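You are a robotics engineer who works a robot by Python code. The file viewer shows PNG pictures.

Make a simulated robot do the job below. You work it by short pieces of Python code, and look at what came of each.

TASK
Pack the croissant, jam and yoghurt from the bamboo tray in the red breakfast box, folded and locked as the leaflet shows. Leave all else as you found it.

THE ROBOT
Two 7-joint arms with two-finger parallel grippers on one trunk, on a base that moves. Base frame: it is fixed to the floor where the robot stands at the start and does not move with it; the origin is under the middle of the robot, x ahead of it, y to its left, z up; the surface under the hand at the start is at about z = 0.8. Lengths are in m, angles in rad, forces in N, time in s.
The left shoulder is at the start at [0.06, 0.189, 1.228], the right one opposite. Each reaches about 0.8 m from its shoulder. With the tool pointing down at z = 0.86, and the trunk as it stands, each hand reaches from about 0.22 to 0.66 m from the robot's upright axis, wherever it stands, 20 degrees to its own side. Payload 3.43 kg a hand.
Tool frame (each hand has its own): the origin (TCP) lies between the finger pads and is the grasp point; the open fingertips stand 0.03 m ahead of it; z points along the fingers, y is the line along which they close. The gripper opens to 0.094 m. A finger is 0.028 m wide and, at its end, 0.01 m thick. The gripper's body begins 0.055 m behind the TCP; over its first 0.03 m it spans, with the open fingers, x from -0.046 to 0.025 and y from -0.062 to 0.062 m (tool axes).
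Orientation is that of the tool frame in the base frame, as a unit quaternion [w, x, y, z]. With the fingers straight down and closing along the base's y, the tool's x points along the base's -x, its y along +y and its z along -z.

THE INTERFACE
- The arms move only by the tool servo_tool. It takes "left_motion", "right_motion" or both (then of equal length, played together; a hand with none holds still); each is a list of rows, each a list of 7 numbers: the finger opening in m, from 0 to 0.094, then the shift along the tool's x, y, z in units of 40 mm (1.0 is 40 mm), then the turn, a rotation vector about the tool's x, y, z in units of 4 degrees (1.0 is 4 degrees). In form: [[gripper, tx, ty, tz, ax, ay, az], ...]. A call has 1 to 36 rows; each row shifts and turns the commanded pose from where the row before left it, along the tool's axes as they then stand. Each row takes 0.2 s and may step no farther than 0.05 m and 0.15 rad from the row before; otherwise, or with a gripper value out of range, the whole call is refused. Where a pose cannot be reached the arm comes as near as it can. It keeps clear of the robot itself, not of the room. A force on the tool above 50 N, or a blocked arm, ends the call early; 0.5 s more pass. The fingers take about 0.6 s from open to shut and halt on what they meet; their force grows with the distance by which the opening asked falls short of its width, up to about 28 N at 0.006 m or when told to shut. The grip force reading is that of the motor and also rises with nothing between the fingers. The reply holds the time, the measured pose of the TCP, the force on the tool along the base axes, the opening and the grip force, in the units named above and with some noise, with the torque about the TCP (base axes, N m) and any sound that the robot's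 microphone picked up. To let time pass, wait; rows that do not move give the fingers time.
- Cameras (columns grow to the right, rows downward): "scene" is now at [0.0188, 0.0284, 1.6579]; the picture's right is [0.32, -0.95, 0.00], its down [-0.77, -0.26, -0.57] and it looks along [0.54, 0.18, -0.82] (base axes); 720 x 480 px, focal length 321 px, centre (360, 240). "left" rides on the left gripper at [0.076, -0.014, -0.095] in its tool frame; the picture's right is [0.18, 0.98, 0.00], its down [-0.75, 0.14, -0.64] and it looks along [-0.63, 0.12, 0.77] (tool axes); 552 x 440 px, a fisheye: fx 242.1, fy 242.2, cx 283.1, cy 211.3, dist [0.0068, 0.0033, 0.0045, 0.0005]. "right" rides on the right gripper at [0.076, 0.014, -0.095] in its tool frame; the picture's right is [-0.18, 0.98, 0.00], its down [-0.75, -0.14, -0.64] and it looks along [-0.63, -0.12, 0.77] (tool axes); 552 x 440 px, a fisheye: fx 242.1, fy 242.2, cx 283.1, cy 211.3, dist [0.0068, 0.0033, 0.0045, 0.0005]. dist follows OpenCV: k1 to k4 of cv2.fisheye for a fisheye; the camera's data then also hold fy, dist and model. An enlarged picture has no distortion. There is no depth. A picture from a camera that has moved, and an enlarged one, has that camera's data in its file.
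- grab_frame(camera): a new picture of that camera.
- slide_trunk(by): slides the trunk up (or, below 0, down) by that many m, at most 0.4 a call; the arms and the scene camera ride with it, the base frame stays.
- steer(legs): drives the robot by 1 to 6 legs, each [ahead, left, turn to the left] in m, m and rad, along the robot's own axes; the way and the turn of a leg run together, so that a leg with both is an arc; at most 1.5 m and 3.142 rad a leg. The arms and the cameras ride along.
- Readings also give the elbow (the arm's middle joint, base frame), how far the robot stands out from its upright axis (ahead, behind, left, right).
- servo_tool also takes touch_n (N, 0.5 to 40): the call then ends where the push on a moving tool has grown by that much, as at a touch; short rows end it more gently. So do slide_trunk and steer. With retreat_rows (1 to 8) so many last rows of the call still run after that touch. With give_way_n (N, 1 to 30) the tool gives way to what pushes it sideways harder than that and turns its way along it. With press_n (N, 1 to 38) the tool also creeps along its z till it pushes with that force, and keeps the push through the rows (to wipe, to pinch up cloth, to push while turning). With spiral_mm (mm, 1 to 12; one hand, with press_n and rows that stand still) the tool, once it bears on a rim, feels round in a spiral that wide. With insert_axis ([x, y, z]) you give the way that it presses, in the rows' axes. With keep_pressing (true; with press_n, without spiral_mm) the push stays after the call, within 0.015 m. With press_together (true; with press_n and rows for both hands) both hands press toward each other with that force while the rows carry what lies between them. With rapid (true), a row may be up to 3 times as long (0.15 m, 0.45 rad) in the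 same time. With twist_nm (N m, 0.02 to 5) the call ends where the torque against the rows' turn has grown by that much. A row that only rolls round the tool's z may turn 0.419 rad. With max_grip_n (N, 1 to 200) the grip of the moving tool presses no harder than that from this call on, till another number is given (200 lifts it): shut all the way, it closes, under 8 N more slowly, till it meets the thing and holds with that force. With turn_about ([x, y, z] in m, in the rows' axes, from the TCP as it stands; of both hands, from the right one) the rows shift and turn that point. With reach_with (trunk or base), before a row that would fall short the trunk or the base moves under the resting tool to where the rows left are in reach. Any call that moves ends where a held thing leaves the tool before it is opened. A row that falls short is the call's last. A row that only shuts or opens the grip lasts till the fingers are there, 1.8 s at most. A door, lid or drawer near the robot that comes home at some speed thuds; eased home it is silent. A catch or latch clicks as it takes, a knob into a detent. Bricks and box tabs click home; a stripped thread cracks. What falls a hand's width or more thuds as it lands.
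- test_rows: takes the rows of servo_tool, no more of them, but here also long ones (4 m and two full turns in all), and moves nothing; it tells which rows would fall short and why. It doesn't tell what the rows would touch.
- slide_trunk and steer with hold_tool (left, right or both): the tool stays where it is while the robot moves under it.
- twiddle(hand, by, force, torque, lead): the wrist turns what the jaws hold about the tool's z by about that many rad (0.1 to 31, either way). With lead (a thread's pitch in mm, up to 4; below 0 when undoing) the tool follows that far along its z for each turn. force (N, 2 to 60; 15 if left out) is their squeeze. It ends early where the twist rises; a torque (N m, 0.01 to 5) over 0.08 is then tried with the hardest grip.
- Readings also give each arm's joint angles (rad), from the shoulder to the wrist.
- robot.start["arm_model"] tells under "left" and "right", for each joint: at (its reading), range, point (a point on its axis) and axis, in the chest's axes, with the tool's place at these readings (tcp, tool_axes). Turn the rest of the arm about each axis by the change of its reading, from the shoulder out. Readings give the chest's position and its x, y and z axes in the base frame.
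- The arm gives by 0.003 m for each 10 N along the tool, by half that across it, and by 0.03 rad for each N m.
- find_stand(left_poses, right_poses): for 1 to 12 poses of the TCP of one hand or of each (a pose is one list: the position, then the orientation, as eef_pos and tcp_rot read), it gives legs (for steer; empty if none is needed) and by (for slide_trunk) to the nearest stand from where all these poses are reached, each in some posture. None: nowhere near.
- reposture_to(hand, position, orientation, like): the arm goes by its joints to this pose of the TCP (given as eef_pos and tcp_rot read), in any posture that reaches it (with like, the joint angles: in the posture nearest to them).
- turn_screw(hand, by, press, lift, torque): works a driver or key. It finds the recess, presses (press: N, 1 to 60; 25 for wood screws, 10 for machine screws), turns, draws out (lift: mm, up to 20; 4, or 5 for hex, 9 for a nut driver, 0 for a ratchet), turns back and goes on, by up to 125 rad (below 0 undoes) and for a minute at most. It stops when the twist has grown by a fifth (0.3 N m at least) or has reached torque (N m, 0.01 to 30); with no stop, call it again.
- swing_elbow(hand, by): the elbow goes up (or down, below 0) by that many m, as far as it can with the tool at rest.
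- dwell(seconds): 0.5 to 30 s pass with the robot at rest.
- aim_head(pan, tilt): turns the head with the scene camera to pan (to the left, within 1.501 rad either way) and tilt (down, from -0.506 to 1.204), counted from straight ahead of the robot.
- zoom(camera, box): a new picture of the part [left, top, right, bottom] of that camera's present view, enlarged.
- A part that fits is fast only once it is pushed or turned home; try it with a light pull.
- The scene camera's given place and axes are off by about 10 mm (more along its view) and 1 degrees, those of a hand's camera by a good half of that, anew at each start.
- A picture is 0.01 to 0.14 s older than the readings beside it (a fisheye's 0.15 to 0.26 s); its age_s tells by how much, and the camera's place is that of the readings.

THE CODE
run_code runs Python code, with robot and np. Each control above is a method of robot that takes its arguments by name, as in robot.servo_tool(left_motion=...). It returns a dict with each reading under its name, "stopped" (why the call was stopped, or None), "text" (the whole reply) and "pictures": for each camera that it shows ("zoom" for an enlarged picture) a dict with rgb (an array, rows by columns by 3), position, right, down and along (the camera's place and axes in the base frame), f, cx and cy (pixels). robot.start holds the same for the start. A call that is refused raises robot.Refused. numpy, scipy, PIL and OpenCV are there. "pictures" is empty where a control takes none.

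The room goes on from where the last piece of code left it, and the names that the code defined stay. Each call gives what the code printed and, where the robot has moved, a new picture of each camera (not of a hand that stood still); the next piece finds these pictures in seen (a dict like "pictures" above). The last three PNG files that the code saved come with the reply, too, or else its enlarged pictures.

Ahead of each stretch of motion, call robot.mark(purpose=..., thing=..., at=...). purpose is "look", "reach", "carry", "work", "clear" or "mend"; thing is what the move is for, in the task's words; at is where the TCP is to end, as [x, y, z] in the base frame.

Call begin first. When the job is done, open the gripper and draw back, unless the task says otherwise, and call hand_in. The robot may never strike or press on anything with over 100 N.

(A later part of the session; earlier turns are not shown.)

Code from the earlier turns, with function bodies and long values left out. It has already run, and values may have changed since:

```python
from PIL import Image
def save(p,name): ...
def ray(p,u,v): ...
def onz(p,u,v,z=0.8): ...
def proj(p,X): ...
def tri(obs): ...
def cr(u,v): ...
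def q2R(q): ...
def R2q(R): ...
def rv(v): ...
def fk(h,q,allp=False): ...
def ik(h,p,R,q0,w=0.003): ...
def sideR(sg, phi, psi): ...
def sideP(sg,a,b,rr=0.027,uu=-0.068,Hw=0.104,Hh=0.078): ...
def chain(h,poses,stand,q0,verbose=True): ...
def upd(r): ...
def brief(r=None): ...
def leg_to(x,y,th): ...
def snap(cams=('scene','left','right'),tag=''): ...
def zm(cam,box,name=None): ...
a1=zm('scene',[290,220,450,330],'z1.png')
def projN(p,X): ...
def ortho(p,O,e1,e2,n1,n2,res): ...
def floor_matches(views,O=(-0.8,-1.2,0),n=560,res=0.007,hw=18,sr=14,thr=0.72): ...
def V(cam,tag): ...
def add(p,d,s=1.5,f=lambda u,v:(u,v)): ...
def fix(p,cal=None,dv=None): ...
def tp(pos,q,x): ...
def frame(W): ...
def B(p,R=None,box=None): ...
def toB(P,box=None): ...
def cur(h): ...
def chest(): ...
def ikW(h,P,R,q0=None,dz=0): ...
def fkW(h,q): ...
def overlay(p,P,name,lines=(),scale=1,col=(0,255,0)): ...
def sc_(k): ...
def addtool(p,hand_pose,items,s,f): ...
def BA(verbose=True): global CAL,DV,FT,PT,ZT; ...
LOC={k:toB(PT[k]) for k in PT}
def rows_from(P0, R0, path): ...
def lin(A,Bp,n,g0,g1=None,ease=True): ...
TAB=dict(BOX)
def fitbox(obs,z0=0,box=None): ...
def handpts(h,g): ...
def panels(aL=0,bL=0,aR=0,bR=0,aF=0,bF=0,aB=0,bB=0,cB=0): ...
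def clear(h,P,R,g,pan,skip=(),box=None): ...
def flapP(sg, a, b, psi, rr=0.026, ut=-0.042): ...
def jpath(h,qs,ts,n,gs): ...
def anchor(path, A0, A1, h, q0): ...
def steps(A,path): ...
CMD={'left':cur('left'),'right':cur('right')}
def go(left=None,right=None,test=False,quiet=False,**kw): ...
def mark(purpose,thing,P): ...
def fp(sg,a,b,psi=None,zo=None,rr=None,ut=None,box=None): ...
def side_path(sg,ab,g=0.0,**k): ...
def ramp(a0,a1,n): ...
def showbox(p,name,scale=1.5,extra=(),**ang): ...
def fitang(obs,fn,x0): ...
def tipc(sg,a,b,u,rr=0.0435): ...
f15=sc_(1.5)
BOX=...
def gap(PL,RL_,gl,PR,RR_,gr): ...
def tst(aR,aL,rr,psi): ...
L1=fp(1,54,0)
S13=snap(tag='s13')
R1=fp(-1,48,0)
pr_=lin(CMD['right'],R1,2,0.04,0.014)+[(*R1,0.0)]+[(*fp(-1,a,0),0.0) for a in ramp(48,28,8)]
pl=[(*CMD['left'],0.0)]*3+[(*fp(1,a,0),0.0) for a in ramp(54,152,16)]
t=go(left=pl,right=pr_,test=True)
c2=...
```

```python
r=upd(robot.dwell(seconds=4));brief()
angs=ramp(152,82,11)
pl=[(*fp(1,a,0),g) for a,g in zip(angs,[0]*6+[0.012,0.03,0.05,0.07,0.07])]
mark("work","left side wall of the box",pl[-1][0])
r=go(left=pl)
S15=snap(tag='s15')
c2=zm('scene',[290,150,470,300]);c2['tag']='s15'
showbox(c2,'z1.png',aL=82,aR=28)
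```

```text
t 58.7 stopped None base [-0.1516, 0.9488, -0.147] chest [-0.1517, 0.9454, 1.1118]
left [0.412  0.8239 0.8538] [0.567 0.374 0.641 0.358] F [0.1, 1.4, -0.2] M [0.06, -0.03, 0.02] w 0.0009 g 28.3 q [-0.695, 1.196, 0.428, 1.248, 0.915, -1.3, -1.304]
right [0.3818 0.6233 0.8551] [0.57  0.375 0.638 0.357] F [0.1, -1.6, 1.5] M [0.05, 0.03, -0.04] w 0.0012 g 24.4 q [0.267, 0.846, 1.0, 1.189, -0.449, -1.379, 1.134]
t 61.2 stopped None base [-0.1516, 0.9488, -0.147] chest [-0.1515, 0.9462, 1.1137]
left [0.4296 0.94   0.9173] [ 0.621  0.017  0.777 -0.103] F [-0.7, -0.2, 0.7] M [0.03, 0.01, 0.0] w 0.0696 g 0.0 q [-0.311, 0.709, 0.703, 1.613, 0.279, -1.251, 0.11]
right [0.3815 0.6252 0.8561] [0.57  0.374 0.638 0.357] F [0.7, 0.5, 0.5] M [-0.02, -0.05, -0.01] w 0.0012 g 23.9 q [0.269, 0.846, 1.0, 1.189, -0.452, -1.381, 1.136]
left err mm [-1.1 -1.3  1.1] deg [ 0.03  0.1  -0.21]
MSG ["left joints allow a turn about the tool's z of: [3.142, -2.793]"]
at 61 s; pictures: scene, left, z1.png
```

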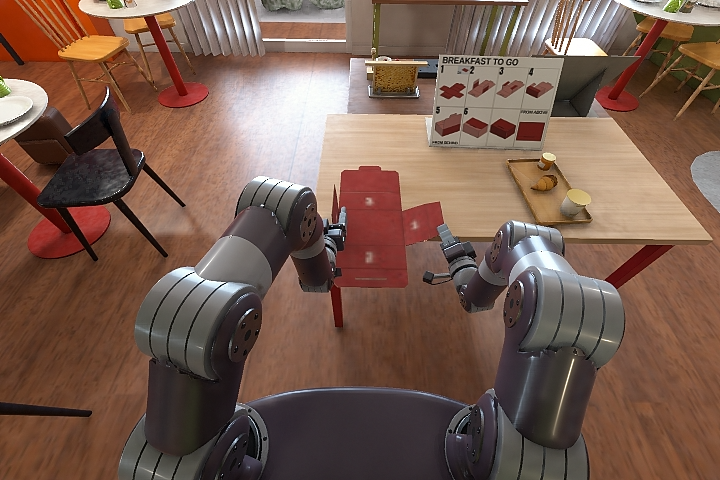

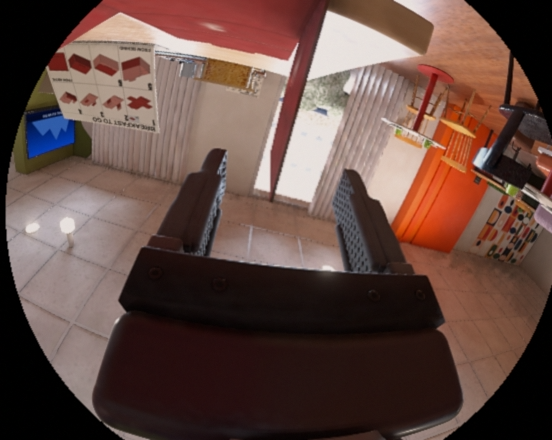

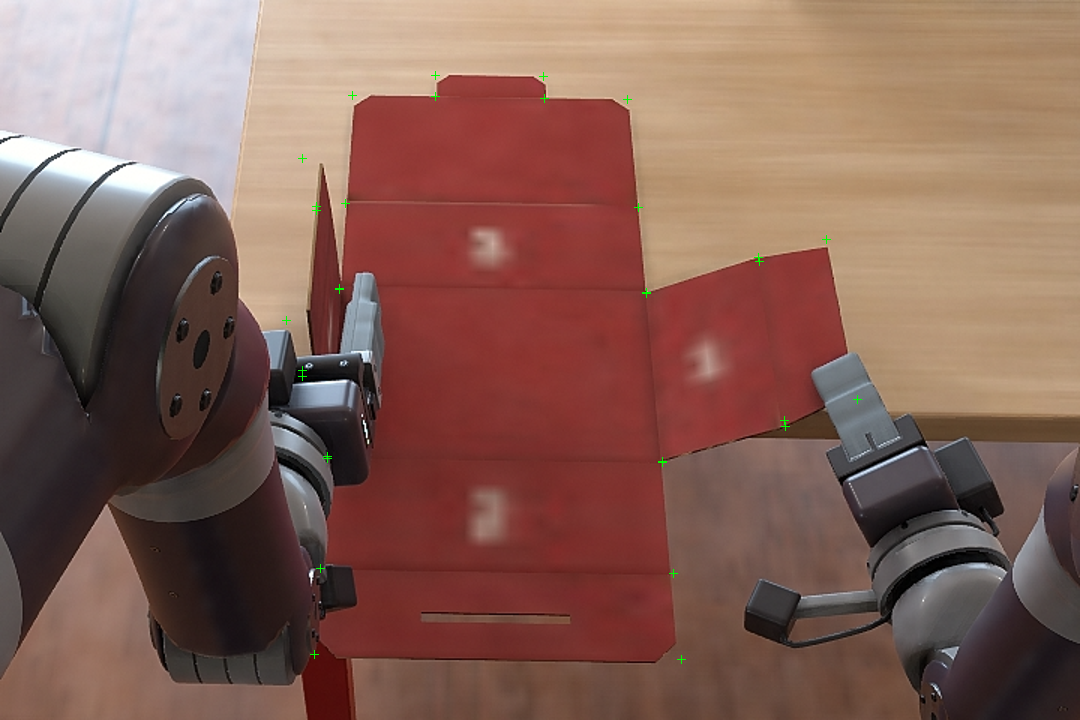

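```python
fitang([(c2,*f15(320,164))],lambda x:[tipc(1,x[0],0,0.0575)],[85.])
L1=fp(1,86,0)
Lb1=(L1[0]+BOX['R']@[-0.036,0,0.004],L1[1]);Lb2=fp(1,86,0,psi=0);Lb2=(Lb2[0]+BOX['R']@[-0.045,0.085,0.005],Lb2[1])
angs=list(ramp(28,112,13))+[113,115,118,123,130,138,145,150,153]
pr_=[(*CMD['right'],0.0)]*3+[(*fp(-1,a,0),0.0) for a in angs]
pl=lin(CMD['left'],L1,2,0.04,0.014)+[(*L1,0.0)]*13+[(*L1,0.025)]+lin(L1,Lb1,2,0.025)+lin(Lb1,Lb2,4,0.025)
pl+= [pl[-1]]*(len(pr_)-len(pl))
aa=[28]*3+angs
for i in range(12,len(pr_)): print(i,round(aa[i]),round(gap(*pl[i],*pr_[i]),3),clear('left',*pl[i],panels(aL=86,aR=aa[i],aF=-4)),'|',clear('right',*pr_[i],panels(aL=86,aR=aa[i],aF=-4),('R1',)))
print(steps(CMD['left'],pl),steps(CMD['right'],pr_))
t=go(left=pl,right=pr_,test=True)
```

```text
[87.3272] [0.  0.4]
12 96 0.095 L1:0 L0:21 F1:41 | R0:21 F1:37 F0:45
13 102 0.076 L1:0 L0:21 F1:41 | R0:21 F1:33 F0:42
14 108 0.06 L1:0 L0:21 F1:41 | R0:21 F1:30 F0:39
15 112 0.047 L1:12 L0:24 F1:41 | R0:21 F1:26 F0:37
16 113 0.044 L1:12 L0:26 F1:44 | R0:21 F1:26 F0:36
17 115 0.038 L1:16 L0:29 F1:48 | R0:21 F1:24 F0:35
18 118 0.048 L1:13 L0:28 F1:43 | R0:21 F1:22 F0:34
19 123 0.061 L1:25 L0:36 F1:38 | F1:18 R0:21 F0:32
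20 130 0.07 F1:46 L1:48 L0:56 | F1:13 R0:20 F0:30
21 138 0.073 F1:58 L1:65 L0:71 | F1:6 R0:20 F0:28
22 145 0.07 F1:58 L1:65 L0:71 | F1:1 R0:20 F0:23
23 150 0.066 F1:58 L1:65 L0:71 | F1:0 F0:13 R0:20
24 153 0.063 F1:58 L1:65 L0:71 | F1:2 F0:8 R0:20
[0.0253 0.0622] [0.0161 0.1396]
every row is in reach
at 61 s; pictures: scene
```

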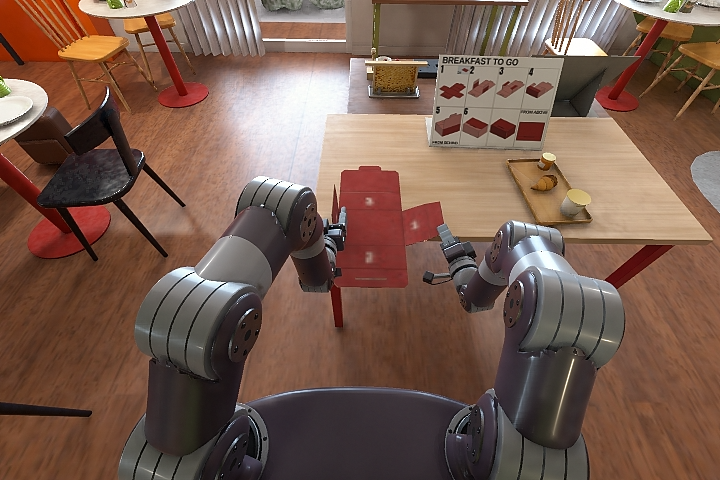

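```python
mark("work","right side wall of the box",pr_[-1][0])
r=go(left=pl,right=pr_,max_grip_n=12)
S16=snap(tag='s16')
c2=zm('scene',[290,150,470,300]);c2['tag']='s16'
showbox(c2,'z1.png',aL=87,aR=153)
```

```text
t 69.9 stopped None base [-0.1516, 0.9488, -0.147] chest [-0.1514, 0.9471, 1.1124]
left [0.3969 1.0248 0.9152] [ 0.703  0.03   0.706 -0.08 ] F [-0.3, -0.6, 0.0] M [0.02, -0.02, -0.02] w 0.0248 g 0.1 q [-0.11, 0.763, 0.846, 1.658, 0.099, -1.698, 0.082]
right [0.4133 0.8286 0.8548] [ 0.502 -0.277  0.686 -0.448] F [0.3, 0.2, 1.5] M [-0.1, -0.02, 0.06] w 0.0012 g 24.2 q [-0.552, 0.984, 0.819, 1.119, 0.775, -1.318, -1.267]
left err mm [-0.3  0.9 -0.6] deg [-0.07 -0.06 -0.16]
right err mm [0.1 0.5 0.6] deg [-0.21  0.09 -0.25]
MSG ["left joints allow a turn about the tool's z of: [2.967, -2.793]", "right joints allow a turn about the tool's z of: [4.363, -1.745]"]
at 70 s; pictures: scene, right, left, z1.png
```

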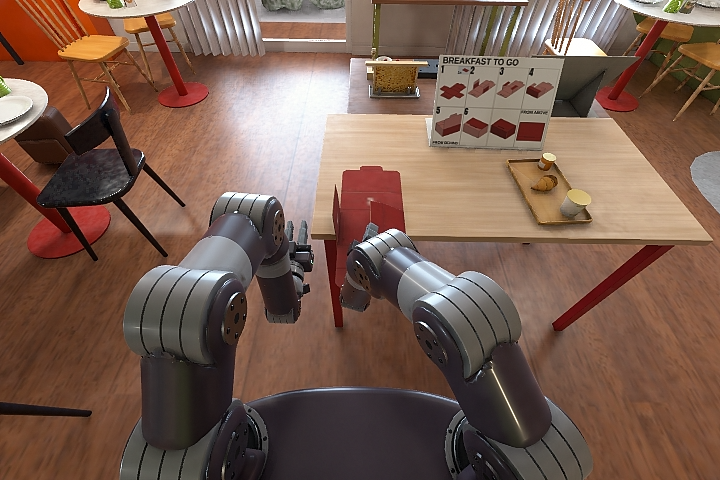

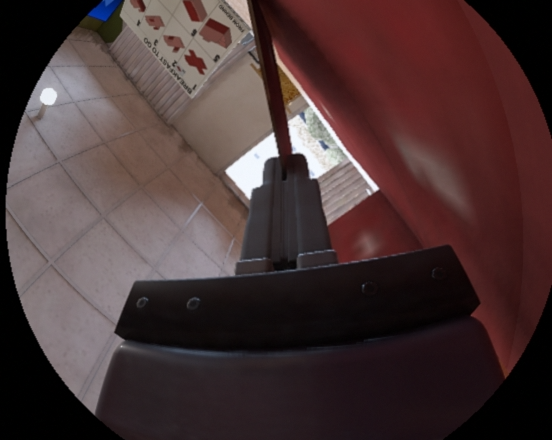

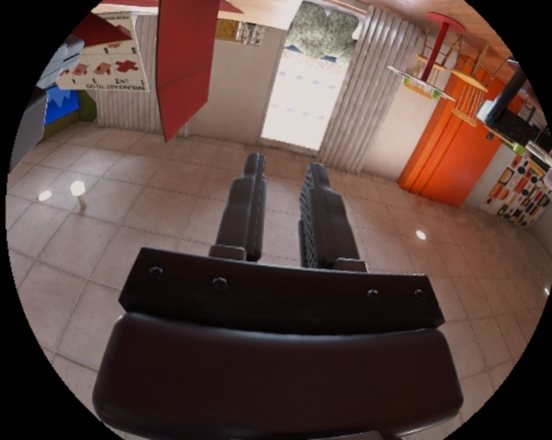

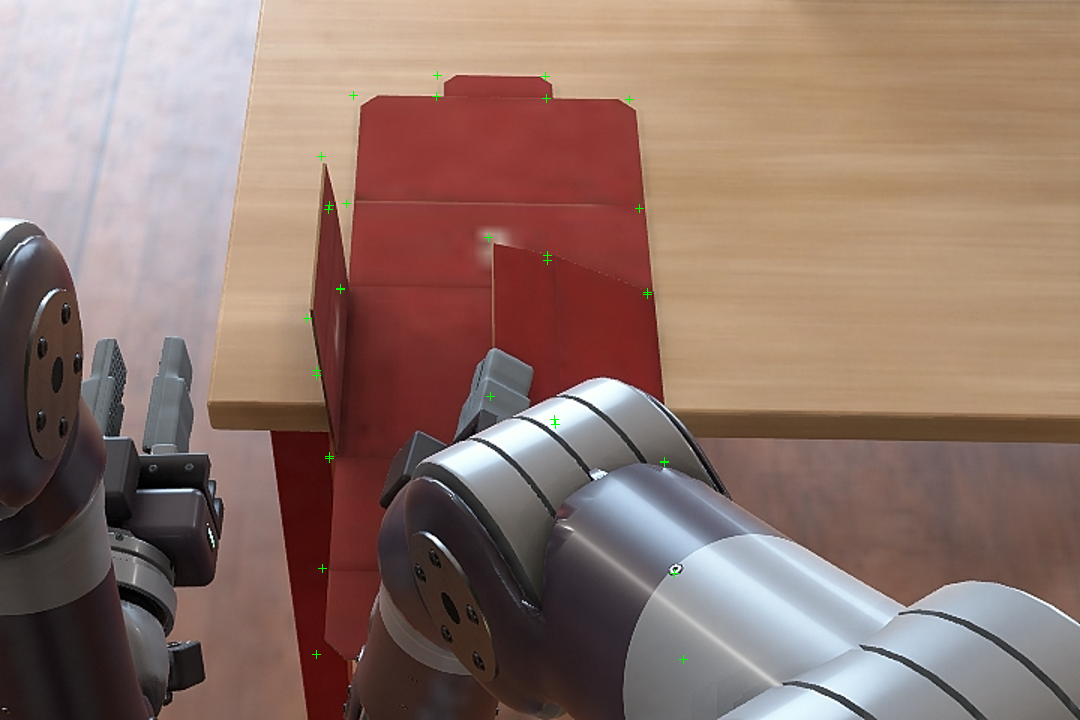

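```python
BOX=fitbox([(c2,*f15(361,106),LOC['lidcL']),(c2,*f15(636,110),LOC['lidcR']),(c2,*f15(349,287),LOC['bBL']),(c2,*f15(654,293),LOC['bBR']),(c2,*f15(337,457),LOC['bFL'])])
BOXh=dict(BOX);BOXh['o']=BOX['o']+BOX['R']@[0,0.002,0]
r=upd(robot.dwell(seconds=4))
angs=ramp(153,87,11)
# blend from the held pose onto the path about the refitted crease
d0=CMD['right'][0]-fp(-1,153,0)[0]
pr_=[]
for i,(a,g) in enumerate(zip(angs,[0]*7+[0.012,0.03,0.04,0.04])):
    P,R=fp(-1,a,0);pr_.append((P+d0*max(0,1-(i+1)/8),R,g))
R2=fp(-1,87,0,psi=0,rr=0.036,ut=-0.045);pr_+=lin(pr_[-1][:2],R2,2,0.04)
L2=fp(1,87,0,psi=0,rr=0.036,ut=-0.045);Lb=(L2[0]+BOX['R']@[-0.03,0.002,0],L2[1])
pl=[(*CMD['left'],0.04)]*6+lin(CMD['left'],Lb,5,0.04)+lin(Lb,L2,2,0.04)
aa=list(angs)+[87,87]
for i in range(5,len(pr_)): print(i,round(aa[i]),round(gap(*pl[i],*pr_[i]),3),clear('left',*pl[i],panels(aL=87,aR=aa[i],aF=-4)))
mark("work","right side wall of the box",R2[0])
r=go(left=pl,right=pr_)
S17=snap(tag='s17')
c2=zm('scene',[290,150,470,300]);c2['tag']='s17'
showbox(c2,'z1.png',aL=87,aR=87)
```

```text
fit [-0.0007 -0.0045] -0.11356750139759642 res mm [-0.6 -0.5  0.9 -0.1 -0.2  1.   0.3 -0.3 -0.2 -0. ]
Traceback (most recent call last):
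  File "code41", line 14, in <module>
    for i in range(5,len(pr_)): print(i,round(aa[i]),round(gap(*pl[i],*pr_[i]),3),clear('left',*pl[i],panels(aL=87,aR=aa[i],aF=-4)))
                                                                                                      ~~~~~~^^^^^^^^^^^^^^^^^^^^^^
  File "code22", line 37, in panels
    ch('F',-U*Dp,-U,Vv,(aF,bF),(Lw,Ll),(Hw,Hw));ch('B',U*Dp,U,Vv,(aB,bB,cB),(Lb,Ld,Lt),(Hw,Hw,.04))
                                                ~~^^^^^^^^^^^^^^^^^^^^^^^^^^^^^^^^^^^^^^^^^^^^^^^^^
  File "code22", line 34, in ch
    t+=np.radians(a);d=e*np.cos(t)+np.array([0,0,np.sin(t)]);out[nm+str(i)]=(o,d,L,w,hw);o=o+d*L
                                                                                             ~^~
ValueError: setting an array element with a sequence. The requested array has an inhomogeneous shape after 2 dimensions. The detected shape was (2, 3) + inhomogeneous part.
at 74 s; pictures: scene
```

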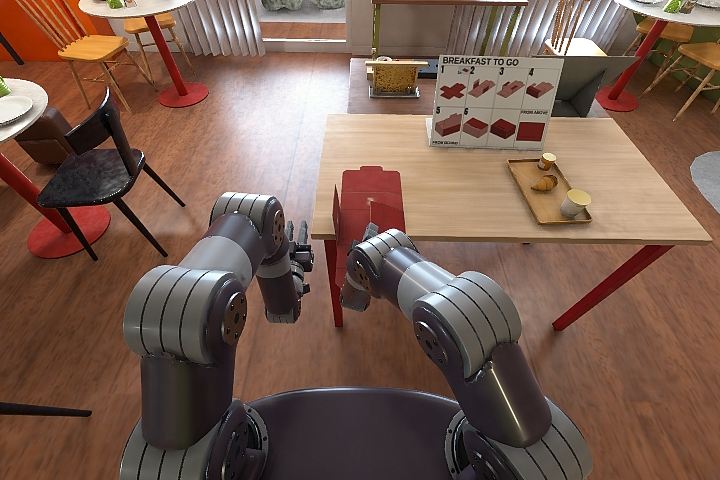

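```python
DIM=dict(fw=0.0785,lip=0.0555,bw=0.0787,lid=0.1125,tab=0.024)
def panels(aL=0,bL=0,aR=0,bR=0,aF=0,bF=0,aB=0,bB=0,cB=0):
    out={'base':(np.array([-0.0692,0,0]),np.array([1.,0,0]),2*0.0692,np.array([0,1.,0]),0.1007)}
    def ch(nm,o,e,w,angs,lens,hws):
        t=0
        for i,(a,L,hw) in enumerate(zip(angs,lens,hws)):
            t+=np.radians(a);d=e*np.cos(t)+np.array([0,0,np.sin(t)]);out[nm+str(i)]=(o,d,L,w,hw);o=o+d*L
    U,Vv=np.array([1.,0,0]),np.array([0,1.,0])
    ch('L',Vv*.1007,Vv,U,(aL,bL),(.0763,.0435),(.068,.062));ch('R',-Vv*.1007,-Vv,U,(aR,bR),(.0763,.0435),(.068,.062))
    ch('F',-U*.0692,-U,Vv,(aF,bF),(DIM['fw'],DIM['lip']),(.1007,.1007));ch('B',U*.0692,U,Vv,(aB,bB,cB),(DIM['bw'],DIM['lid'],DIM['tab']),(.1007,.1007,.04))
    return out
for i in range(5,len(pr_)): print(i,round(aa[i]),round(gap(*pl[i],*pr_[i]),3),clear('left',*pl[i],panels(aL=87,aR=aa[i],aF=-4)))
mark("work","right side wall of the box",R2[0])
r=go(left=pl,right=pr_)
S17=snap(tag='s17')
c2=zm('scene',[290,150,470,300]);c2['tag']='s17'
showbox(c2,'z1.png',aL=87,aR=87)
```

```text
5 116 0.123 F1:62 L1:65 L0:70
6 109 0.129 F1:50 L1:52 L0:58
7 103 0.13 L1:33 F1:33 L0:41
8 97 0.127 L1:17 F1:21 L0:29
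9 91 0.12 L1:15 F1:20 L0:26
10 87 0.115 F1:19 L1:22 L0:31
11 87 0.112 F1:18 L1:19 L0:30
12 87 0.11 F1:17 L1:20 F0:21
t 77.7 stopped None base [-0.1516, 0.9488, -0.147] chest [-0.153, 0.9461, 1.114]
left [0.4214 0.9265 0.9136] [ 0.703  0.037  0.706 -0.074] F [0.1, -0.3, -0.2] M [0.02, -0.03, 0.0] w 0.0398 g 0.0 q [-0.38, 0.846, 0.737, 1.494, 0.372, -1.513, 0.03]
right [0.3893 0.7166 0.913 ] [ 0.706  0.076  0.703 -0.036] F [0.4, 0.7, 0.5] M [-0.01, -0.02, 0.01] w 0.0399 g 0.0 q [-0.141, 0.63, 1.11, 1.297, 0.152, -1.468, 0.04]
left err mm [-0.7 -1.3 -0.3] deg [-0.01  0.01 -0.13]
right err mm [ 0.1 -0.6 -0.9] deg [ 0.25 -0.02 -0.21]
MSG ["left joints allow a turn about the tool's z of: [2.967, -2.967]", "right joints allow a turn about the tool's z of: [2.967, -2.967]"]
at 78 s; pictures: scene, right, left, z1.png
```

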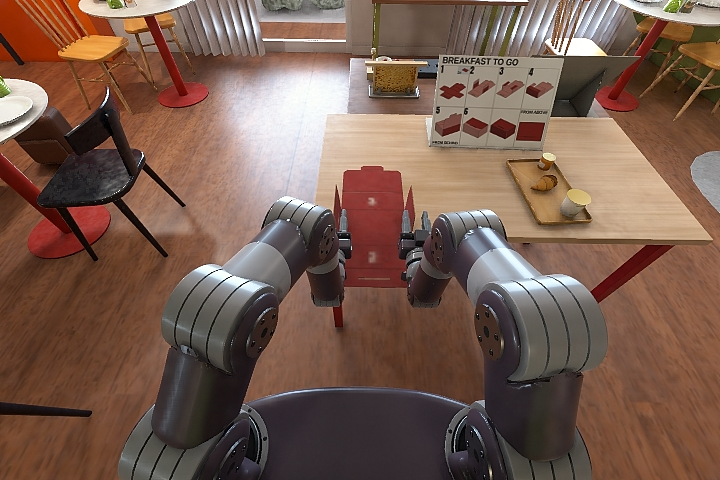

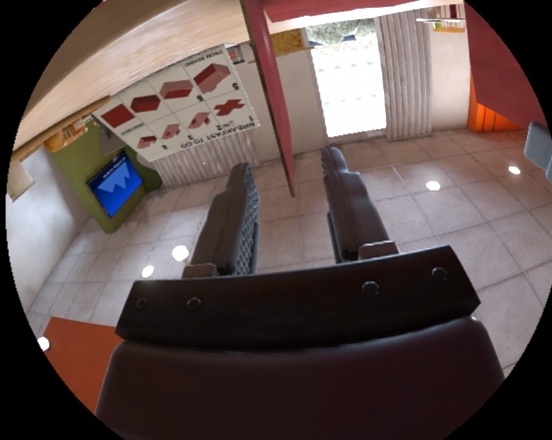

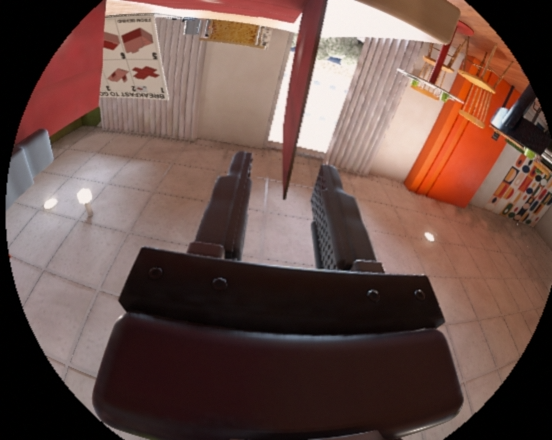

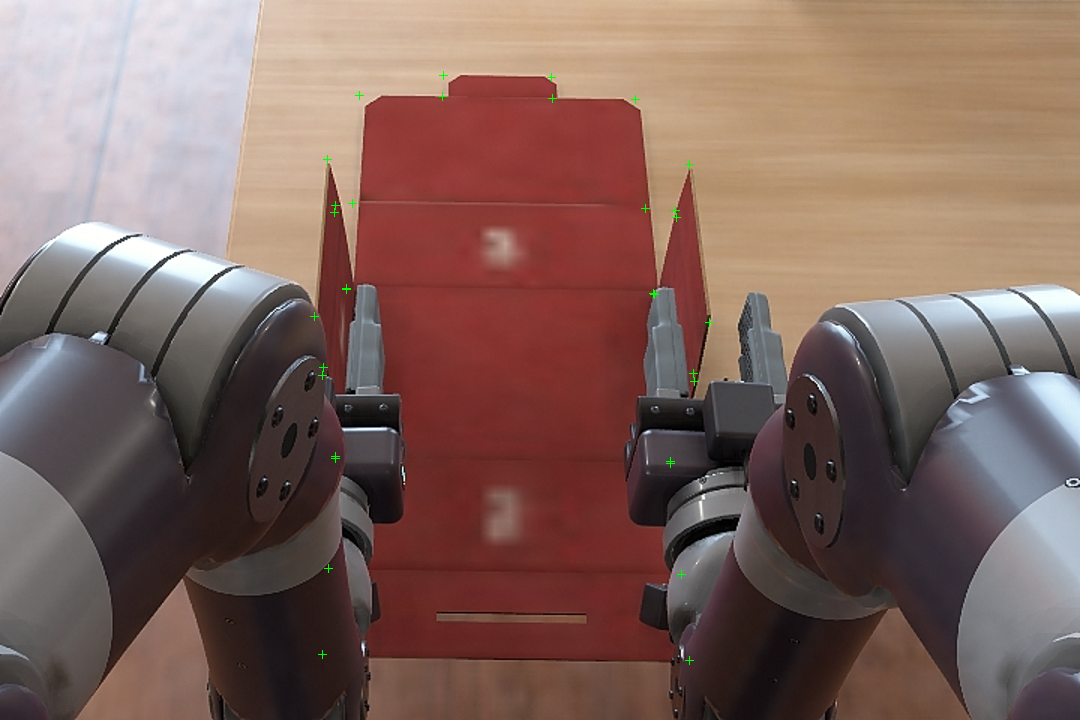

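```python
BOX=fitbox([(c2,*f15(366,106),LOC['lidcL']),(c2,*f15(640,110),LOC['lidcR']),(c2,*f15(355,287),LOC['bBL']),(c2,*f15(437,613),LOC['slot1']+[0.001,0,-.007]),(c2,*f15(586,615),LOC['slot2']+[0.001,0,-.007])])
fitang([(c2,*f15(329,164))],lambda x:[tipc(1,x[0],0,0.0575)],[85.]);fitang([(c2,*f15(690,170)),(c2,*f15(709,317))],lambda x:[tipc(-1,x[0],0,0.0575),tipc(-1,x[0],0,-0.0585)],[85.])
fitang([(S17['left'],285.5,198)],lambda x:[tipc(1,x[0],0,-0.0585)],[85.]);fitang([(S17['right'],293.5,196)],lambda x:[tipc(-1,x[0],0,-0.0585)],[85.])
PSI,RRr,UT,ZO=0,0.036,-0.045,0.001
AW=87
bs=ramp(0,146,21)
pl=[(*fp(1,AW,0),0.014),(*fp(1,AW,0),0.0)]+[(*fp(1,AW,b),0.0) for b in bs]
pr_=[(*fp(-1,AW,0),0.014),(*fp(-1,AW,0),0.0)]+[(*fp(-1,AW,b),0.0) for b in bs]
for i,b in list(enumerate([0,0]+list(bs)))[1::3]:
    pn=panels(aL=AW,aR=AW,bL=b,bR=b,aF=-5)
    print(round(b),round(gap(*pl[i],*pr_[i]),3),clear('left',*pl[i],pn,('L1',)),'|',clear('right',*pr_[i],pn,('R1',)))
print(steps(CMD['left'],pl),steps(CMD['right'],pr_))
t=go(left=pl,right=pr_,test=True)
d1=zm('scene',[335,160,410,215],'z1.png');d1['tag']='s17'
d2=zm('scene',[335,245,410,295],'z2.png');d2['tag']='s17'
```

```text
fit [ 0.0006 -0.0045] -0.010535065935105413 res mm [-0.6 -1.3  1.5 -1.  -0.6  0.2 -0.1  0.4  0.3  0.6]
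[85.3457] [-0.  -0.5]
[88.9345] [ 0.3 -1.  -0.2 -1. ]
[84.7541] [-0.1  0.8]
[89.8035] [-0.7 -3.4]
0 0.11 F1:18 F0:22 L0:23 | F1:18 F0:22 R0:23
16 0.076 F1:12 F0:18 L0:23 | F1:12 F0:18 R0:23
37 0.035 F1:19 L0:23 F0:23 | F1:19 R0:23 F0:23
61 0.017 L0:23 F1:43 F0:44 | R0:23 F1:43 F0:44
85 0.034 L0:22 F0:34 F1:36 | R0:22 F0:34 F1:36
109 0.024 F0:13 F1:13 L0:16 | F0:13 F1:13 R0:16
130 0.018 F1:2 F0:5 L0:7 | F1:2 F0:5 R0:7
146 0.031 L0:1 F0:3 F1:4 | R0:1 F0:3 F1:4
[0.0052 0.1456] [0.0052 0.1456]
every row is in reach
at 78 s; pictures: scene, z1.png, z2.png
```

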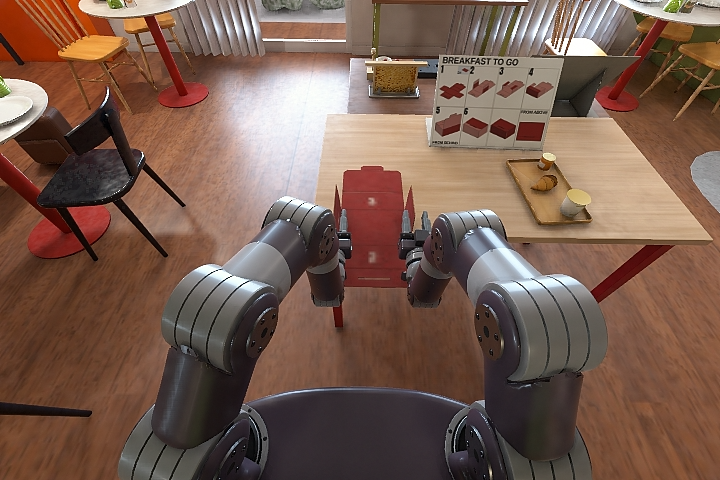

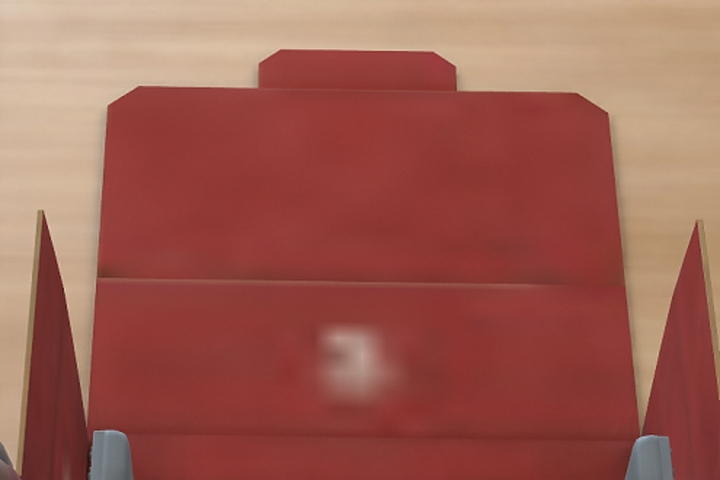

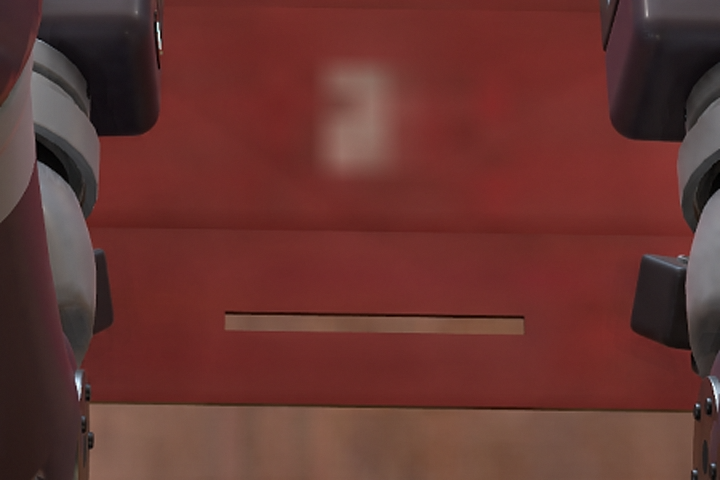

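```python
for nm,uv in [('base/back',(370,437)),('back/lid',(360,282)),('lid/tab',(358,89.5)),('tab end',(357,51))]: print(nm,toB(onz(fix(d1),*uv,0.8018)))
def on_plane(p,u,v,O,n):
    o,d=ray(fix(p),u,v);return o+d*((O-o)@n)/(d@n)
for dr in (0,-3,-5):
    n_=BOX['R']@[np.sin(np.radians(dr)),0,np.cos(np.radians(dr))];O=B([-0.0692,0,0.0015])
    print(dr,[round(float(np.linalg.norm((toB(on_plane(d2,*uv,O,n_))-[-0.0692,0,0.0015])[[0,2]])),4) for uv in [(380,10),(380,231),(374,313.5),(374,332.5),(380,406.5)]],'slot w',np.linalg.norm(on_plane(d2,225,311,O,n_)-on_plane(d2,524,316,O,n_)))
# unbent reference picture
c7=dict(a1)
print([toB(onz(fix(a1),*uv,0.8018),TAB)[0].round(4) for uv in [(356,205.5),(356,300),(356,336),(356,344),(356,374)]])
best=[]
for lag in (0,4,6,8):
    bl=[0]*lag+list(bs);br=list(bs)+[146]*lag
    g=min(gap(*fp(1,84,x),0.002,*fp(-1,86,y),0.002) for x,y in zip(bl,br));print(lag,g)
```

```text
base/back [ 0.0685 -0.0017  0.0015]
back/lid [0.1478 0.0009 0.0015]
lid/tab [0.2577 0.0003 0.0015]
tab end [0.2813 0.0004 0.0015]
0 [0.0027, 0.0809, 0.108, 0.1141, 0.1374] slot w 0.08351659597054124
-3 [0.0026, 0.0784, 0.1049, 0.1109, 0.1337] slot w 0.08413303741786007
-5 [0.0026, 0.0769, 0.1031, 0.109, 0.1315] slot w 0.08452524257983328
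[np.float64(-0.0706), np.float64(-0.148), np.float64(-0.1757), np.float64(-0.1817), np.float64(-0.2038)]
0 0.023054453470911902
4 0.03327195775046829
6 0.032257035766831546
8 0.023234142807445273
at 78 s; pictures: none, as the robot has not moved
```

```python
DIM.update(fw=0.0776,lip=0.0555,bw=0.0793,lid=0.110,tab=0.0236)
AL,AR=84,86
bl=[0]*4+list(bs);br=list(bs)+[146]*4
pl=[(*fp(1,AL,0),0.014),(*fp(1,AL,0),0.0)]+[(*fp(1,AL,b),0.0) for b in bl]
pr_=[(*fp(-1,AR,0),0.014),(*fp(-1,AR,0),0.0)]+[(*fp(-1,AR,b),0.0) for b in br]
mark("work","side flaps of the box",pr_[-1][0])
r=go(left=pl[:2],right=pr_[:2],max_grip_n=200)
assert r['left_width']>0.0005 and r['right_width']>0.0005
r=go(left=pl[2:],right=pr_[2:])
S18=snap(tag='s18')
c2=zm('scene',[290,150,470,300]);c2['tag']='s18'
showbox(c2,'z1.png',aL=AL,aR=AR,bL=146,bR=146)
```

```text
t 78.3 stopped None base [-0.1516, 0.9488, -0.147] chest [-0.1529, 0.946, 1.114]
left [0.4234 0.9286 0.9111] [ 0.701  0.018  0.707 -0.092] F [1.1, -0.2, 0.2] M [0.01, -0.03, 0.0] w 0.0007 g 28.5 q [-0.374, 0.848, 0.74, 1.489, 0.365, -1.511, 0.082]
right [0.39   0.7103 0.9134] [ 0.705  0.078  0.704 -0.033] F [0.0, -0.2, 0.0] M [-0.03, 0.03, 0.01] w 0.0009 g 28.2 q [-0.122, 0.63, 1.108, 1.295, 0.131, -1.464, 0.051]
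left err mm [-0.2 -0.5 -1.8] deg [-0.02  0.02 -0.04]
right err mm [ 0.5 -0.5  0.1] deg [-0.32  0.26 -0.11]
MSG ["left joints allow a turn about the tool's z of: [2.967, -2.967]", "right joints allow a turn about the tool's z of: [2.967, -2.967]"]
t 83.8 stopped None base [-0.1516, 0.9488, -0.147] chest [-0.1526, 0.9459, 1.1144]
left [0.4199 0.9024 0.8478] [0.293 0.681 0.189 0.643] F [-0.3, -0.5, -0.3] M [-0.03, -0.03, 0.0] w 0.0007 g 27.4 q [-0.449, 1.18, 0.522, 1.421, 0.442, -1.555, -2.452]
right [0.3936 0.7336 0.8497] [-0.178  0.648 -0.284  0.684] F [-0.7, 1.2, -0.1] M [0.06, 0.06, 0.02] w 0.0009 g 27.9 q [-0.197, 0.939, 1.0, 1.155, 0.208, -1.525, -2.484]
left err mm [ 0.5 -0.2 -1.8] deg [-0.01  0.01 -0.1 ]
right err mm [ 0.3 -1.6  0.7] deg [ 0.26  0.02 -0.19]
MSG ["left joints allow a turn about the tool's z of: [0.524, -5.411]", "right joints allow a turn about the tool's z of: [5.411, -0.524]"]
at 84 s; pictures: scene, right, left, z1.png
```

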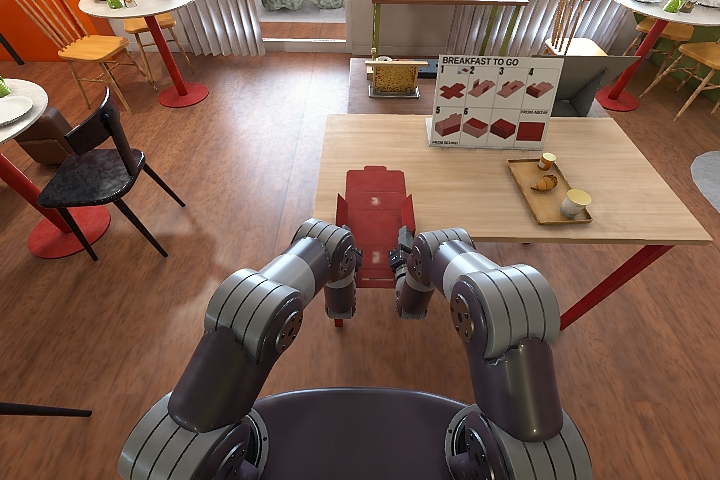

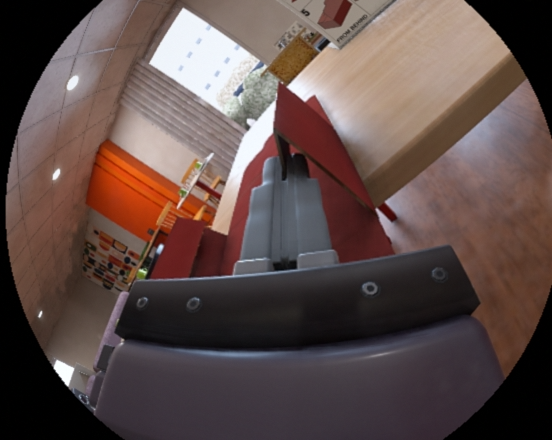

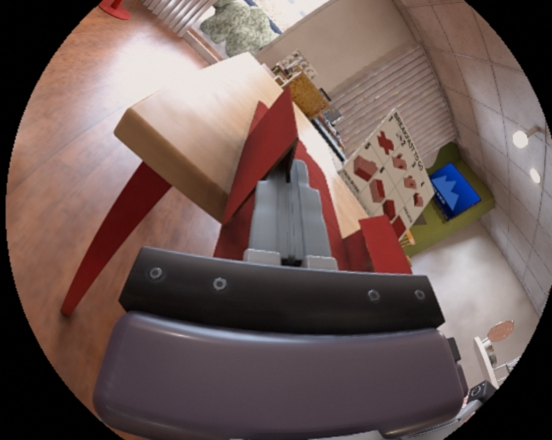

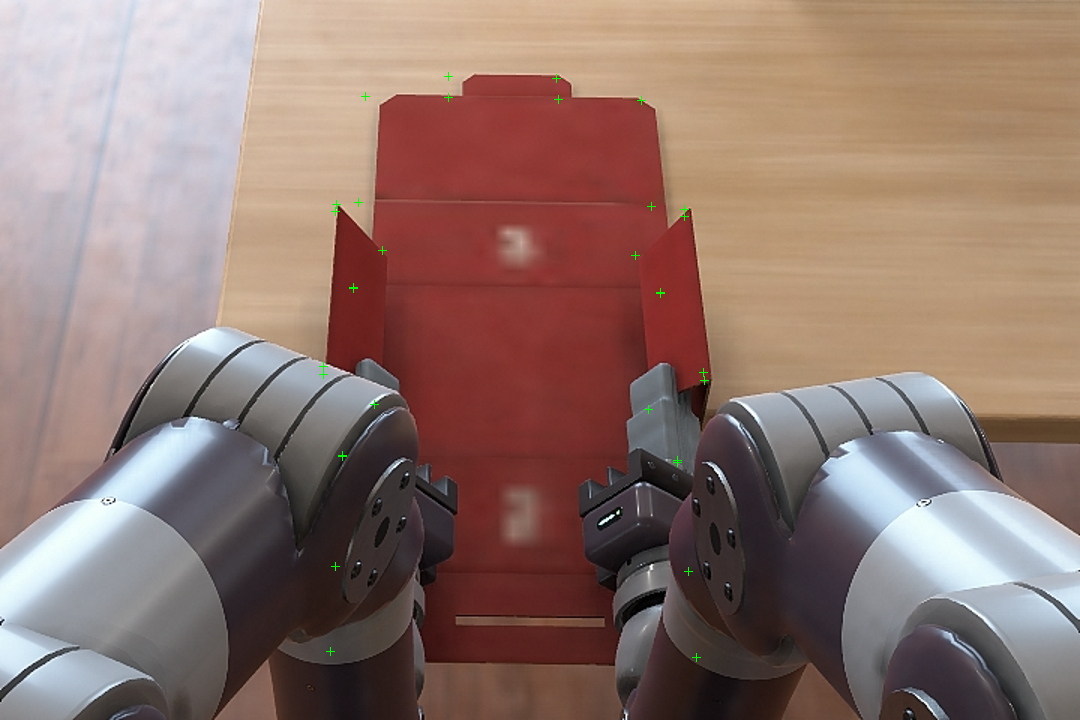

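```python
BOXo=dict(BOX)
BOX=fitbox([(c2,*f15(380,105),LOC['lidcL']-[.003,0,0]),(c2,*f15(655,109),LOC['lidcR']-[.003,0,0]),(c2,*f15(374,200),[0.1478,0.1007,0.001]),(c2,*f15(456,617),LOC['slot1']+[0.002,0,-.011]),(c2,*f15(604,618),LOC['slot2']+[0.002,0,-.011])])
mark("work","side flaps of the box",CMD['right'][0])
r=go(right=[(*fp(-1,AR,153,box=BOXo),0.0)],quiet=True)
r=upd(robot.dwell(seconds=3.5))
def blend(h,fn,vals):
    out=[];n=len(vals)
    for i,b in enumerate(vals):
        s=(i+1)/n;Pa,Ra=fn(b,BOXo);Pb,_=fn(b,BOX);out.append((Pa+(Pb-Pa)*s,Ra,0.0))
    return out
pl=blend('left',lambda b,bx:fp(1,AL,b,box=bx),ramp(146,86,10))
pr_=blend('right',lambda b,bx:fp(-1,AR,b,box=bx),ramp(153,84,10))
print(min(gap(*a,*b) for a,b in zip(pl,pr_)),steps(CMD['left'],pl),steps(CMD['right'],pr_))
mark("work","side flaps of the box",pr_[-1][0])
r=go(left=pl,right=pr_)
S19=snap(tag='s19')
c2=zm('scene',[290,150,470,300]);c2['tag']='s19'
showbox(c2,'z1.png',aL=AL,aR=AR,bL=86,bR=84)
```

```text
fit [-0.     -0.0106] 0.06262807508961549 res mm [-0.7  0.9  0.9  1.  -0.1  0.5 -0.2 -1.5  0.2 -0.9]
right err mm [ 0.4 -1.1 -0.5] deg [ 0.26 -0.07 -0.04]
MSG ["right joints allow a turn about the tool's z of: [5.585, -0.349]"]
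0.02464459680003042 [0.005  0.1248] [0.0049 0.1435]
t 90.2 stopped None base [-0.1516, 0.9488, -0.147] chest [-0.1529, 0.9458, 1.1143]
left [0.419  0.879  0.8821] [0.576 0.496 0.503 0.41 ] F [0.9, -0.1, 0.1] M [0.05, -0.02, 0.03] w 0.0007 g 27.4 q [-0.501, 1.047, 0.578, 1.428, 0.49, -1.496, -1.44]
right [0.3955 0.7349 0.8835] [ 0.505 -0.415  0.574 -0.493] F [-0.8, -0.1, -0.9] M [-0.14, 0.05, 0.18] w 0.0009 g 28.1 q [-0.197, 0.78, 1.052, 1.225, 0.197, -1.485, -1.419]
left err mm [ 1.6 -0.7 -1.3] deg [ 0.03 -0.05 -0.26]
right err mm [ 0.1 -2.8 -0.1] deg [-0.14  0.23  0.45]
MSG ["left joints allow a turn about the tool's z of: [1.571, -4.538]", "right joints allow a turn about the tool's z of: [4.363, -1.571]"]
at 90 s; pictures: scene, right, left, z1.png
```

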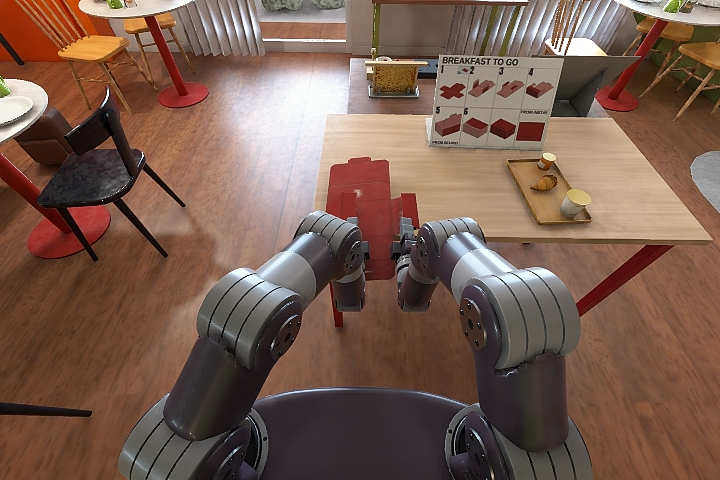

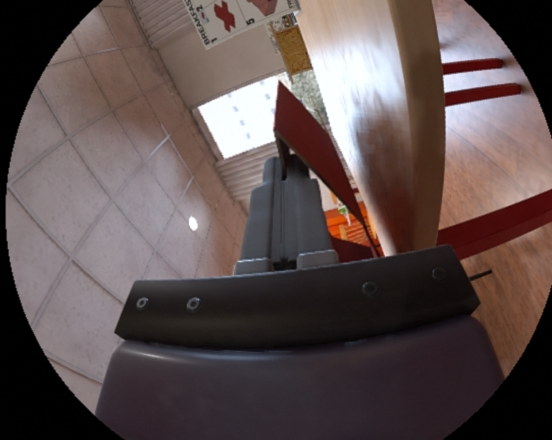

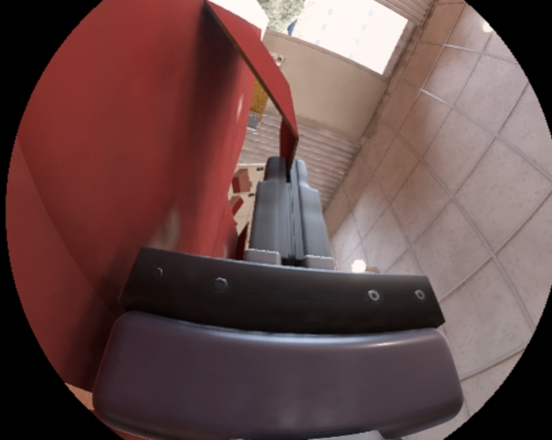

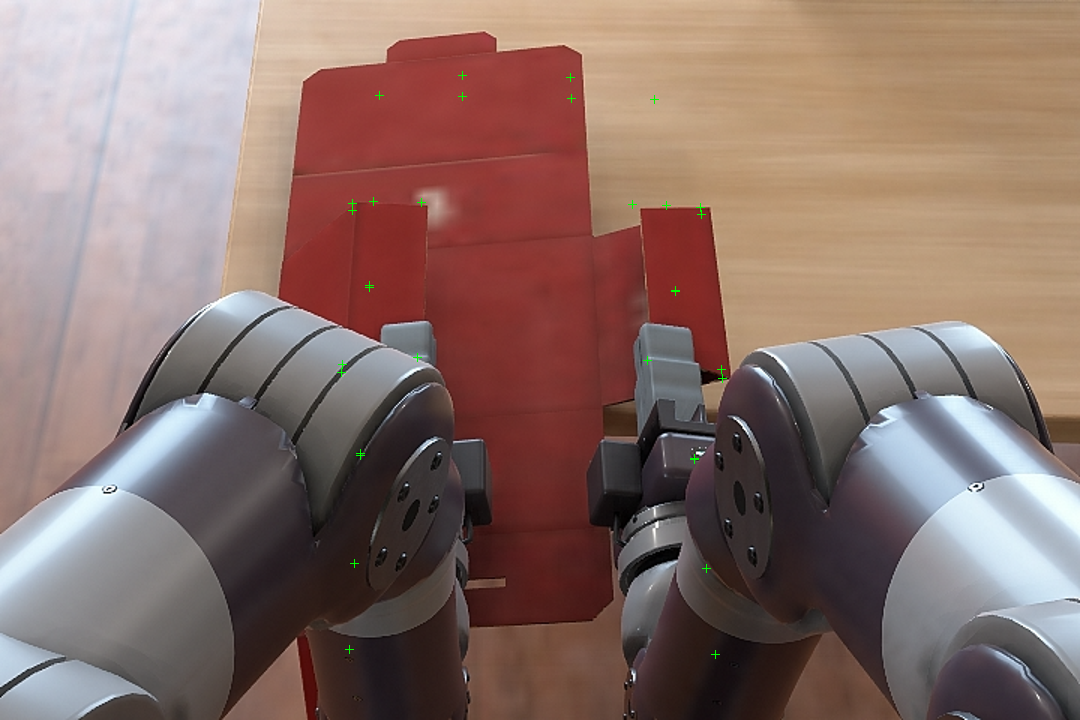

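```python
e1=zm('right',[240,70,410,280],'z1.png');e1['tag']='s19'
e2=zm('scene',[385,195,435,255],'z2.png');e2['tag']='s19'
Image.fromarray(S18['right']['rgb']).crop((240,70,410,280)).resize((680,840),Image.BICUBIC).save('z3.png')
```

```text
at 90 s; pictures: z1.png, z2.png, z3.png
```

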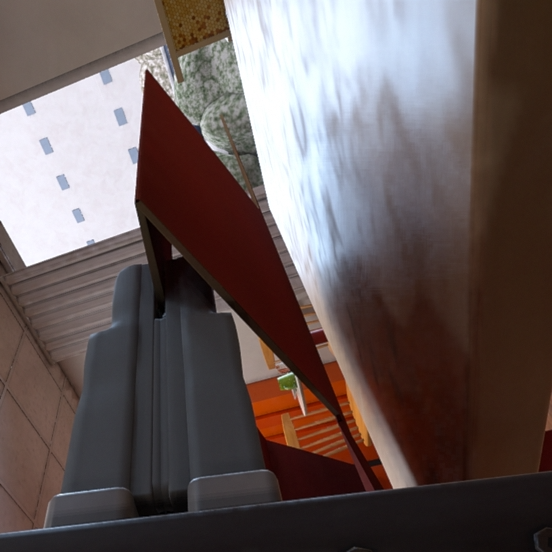

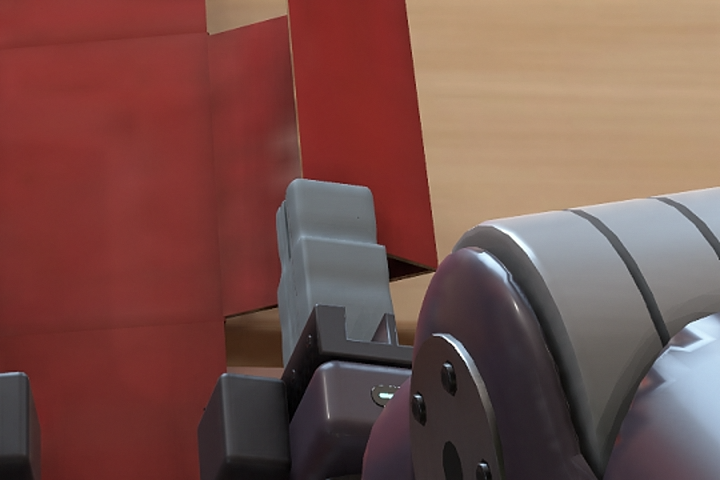

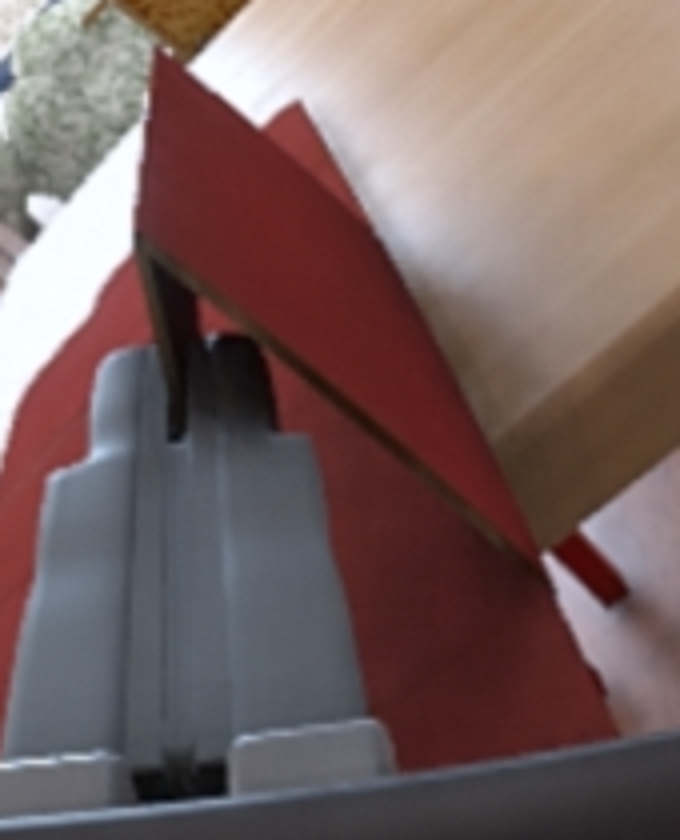

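```python
P,R=CMD['right'];Pn=P-0.004*R[:,2]
mark("mend","right side flap of the box",Pn)
r=go(right=[(P,R,0.008),(Pn,R,0.008),(Pn,R,0.008),(Pn,R,0.008)])
S20=snap(tag='s20')
c2=zm('scene',[290,150,470,300]);c2['tag']='s20'
showbox(c2,'z1.png',aL=AL,aR=AR,bL=86,bR=84)
```

```text
t 91.4 stopped None base [-0.1516, 0.9488, -0.147] chest [-0.1528, 0.9459, 1.1143]
left [0.4186 0.879  0.8819] [0.576 0.497 0.503 0.411] F [0.3, 0.2, -0.4] M [0.01, 0.0, 0.03] w 0.0007 g 28.4 q [-0.503, 1.047, 0.578, 1.429, 0.492, -1.497, -1.44]
right [0.3932 0.7358 0.8839] [ 0.504 -0.411  0.575 -0.496] F [0.0, 0.8, -0.5] M [-0.01, 0.05, -0.01] w 0.008 g 0.0 q [-0.204, 0.777, 1.059, 1.229, 0.215, -1.497, -1.414]
right err mm [ 1.8 -2.5  0.3] deg [-0.1  -0.01 -0.09]
MSG ["right joints allow a turn about the tool's z of: [4.363, -1.571]"]
at 91 s; pictures: scene, right, z1.png
```

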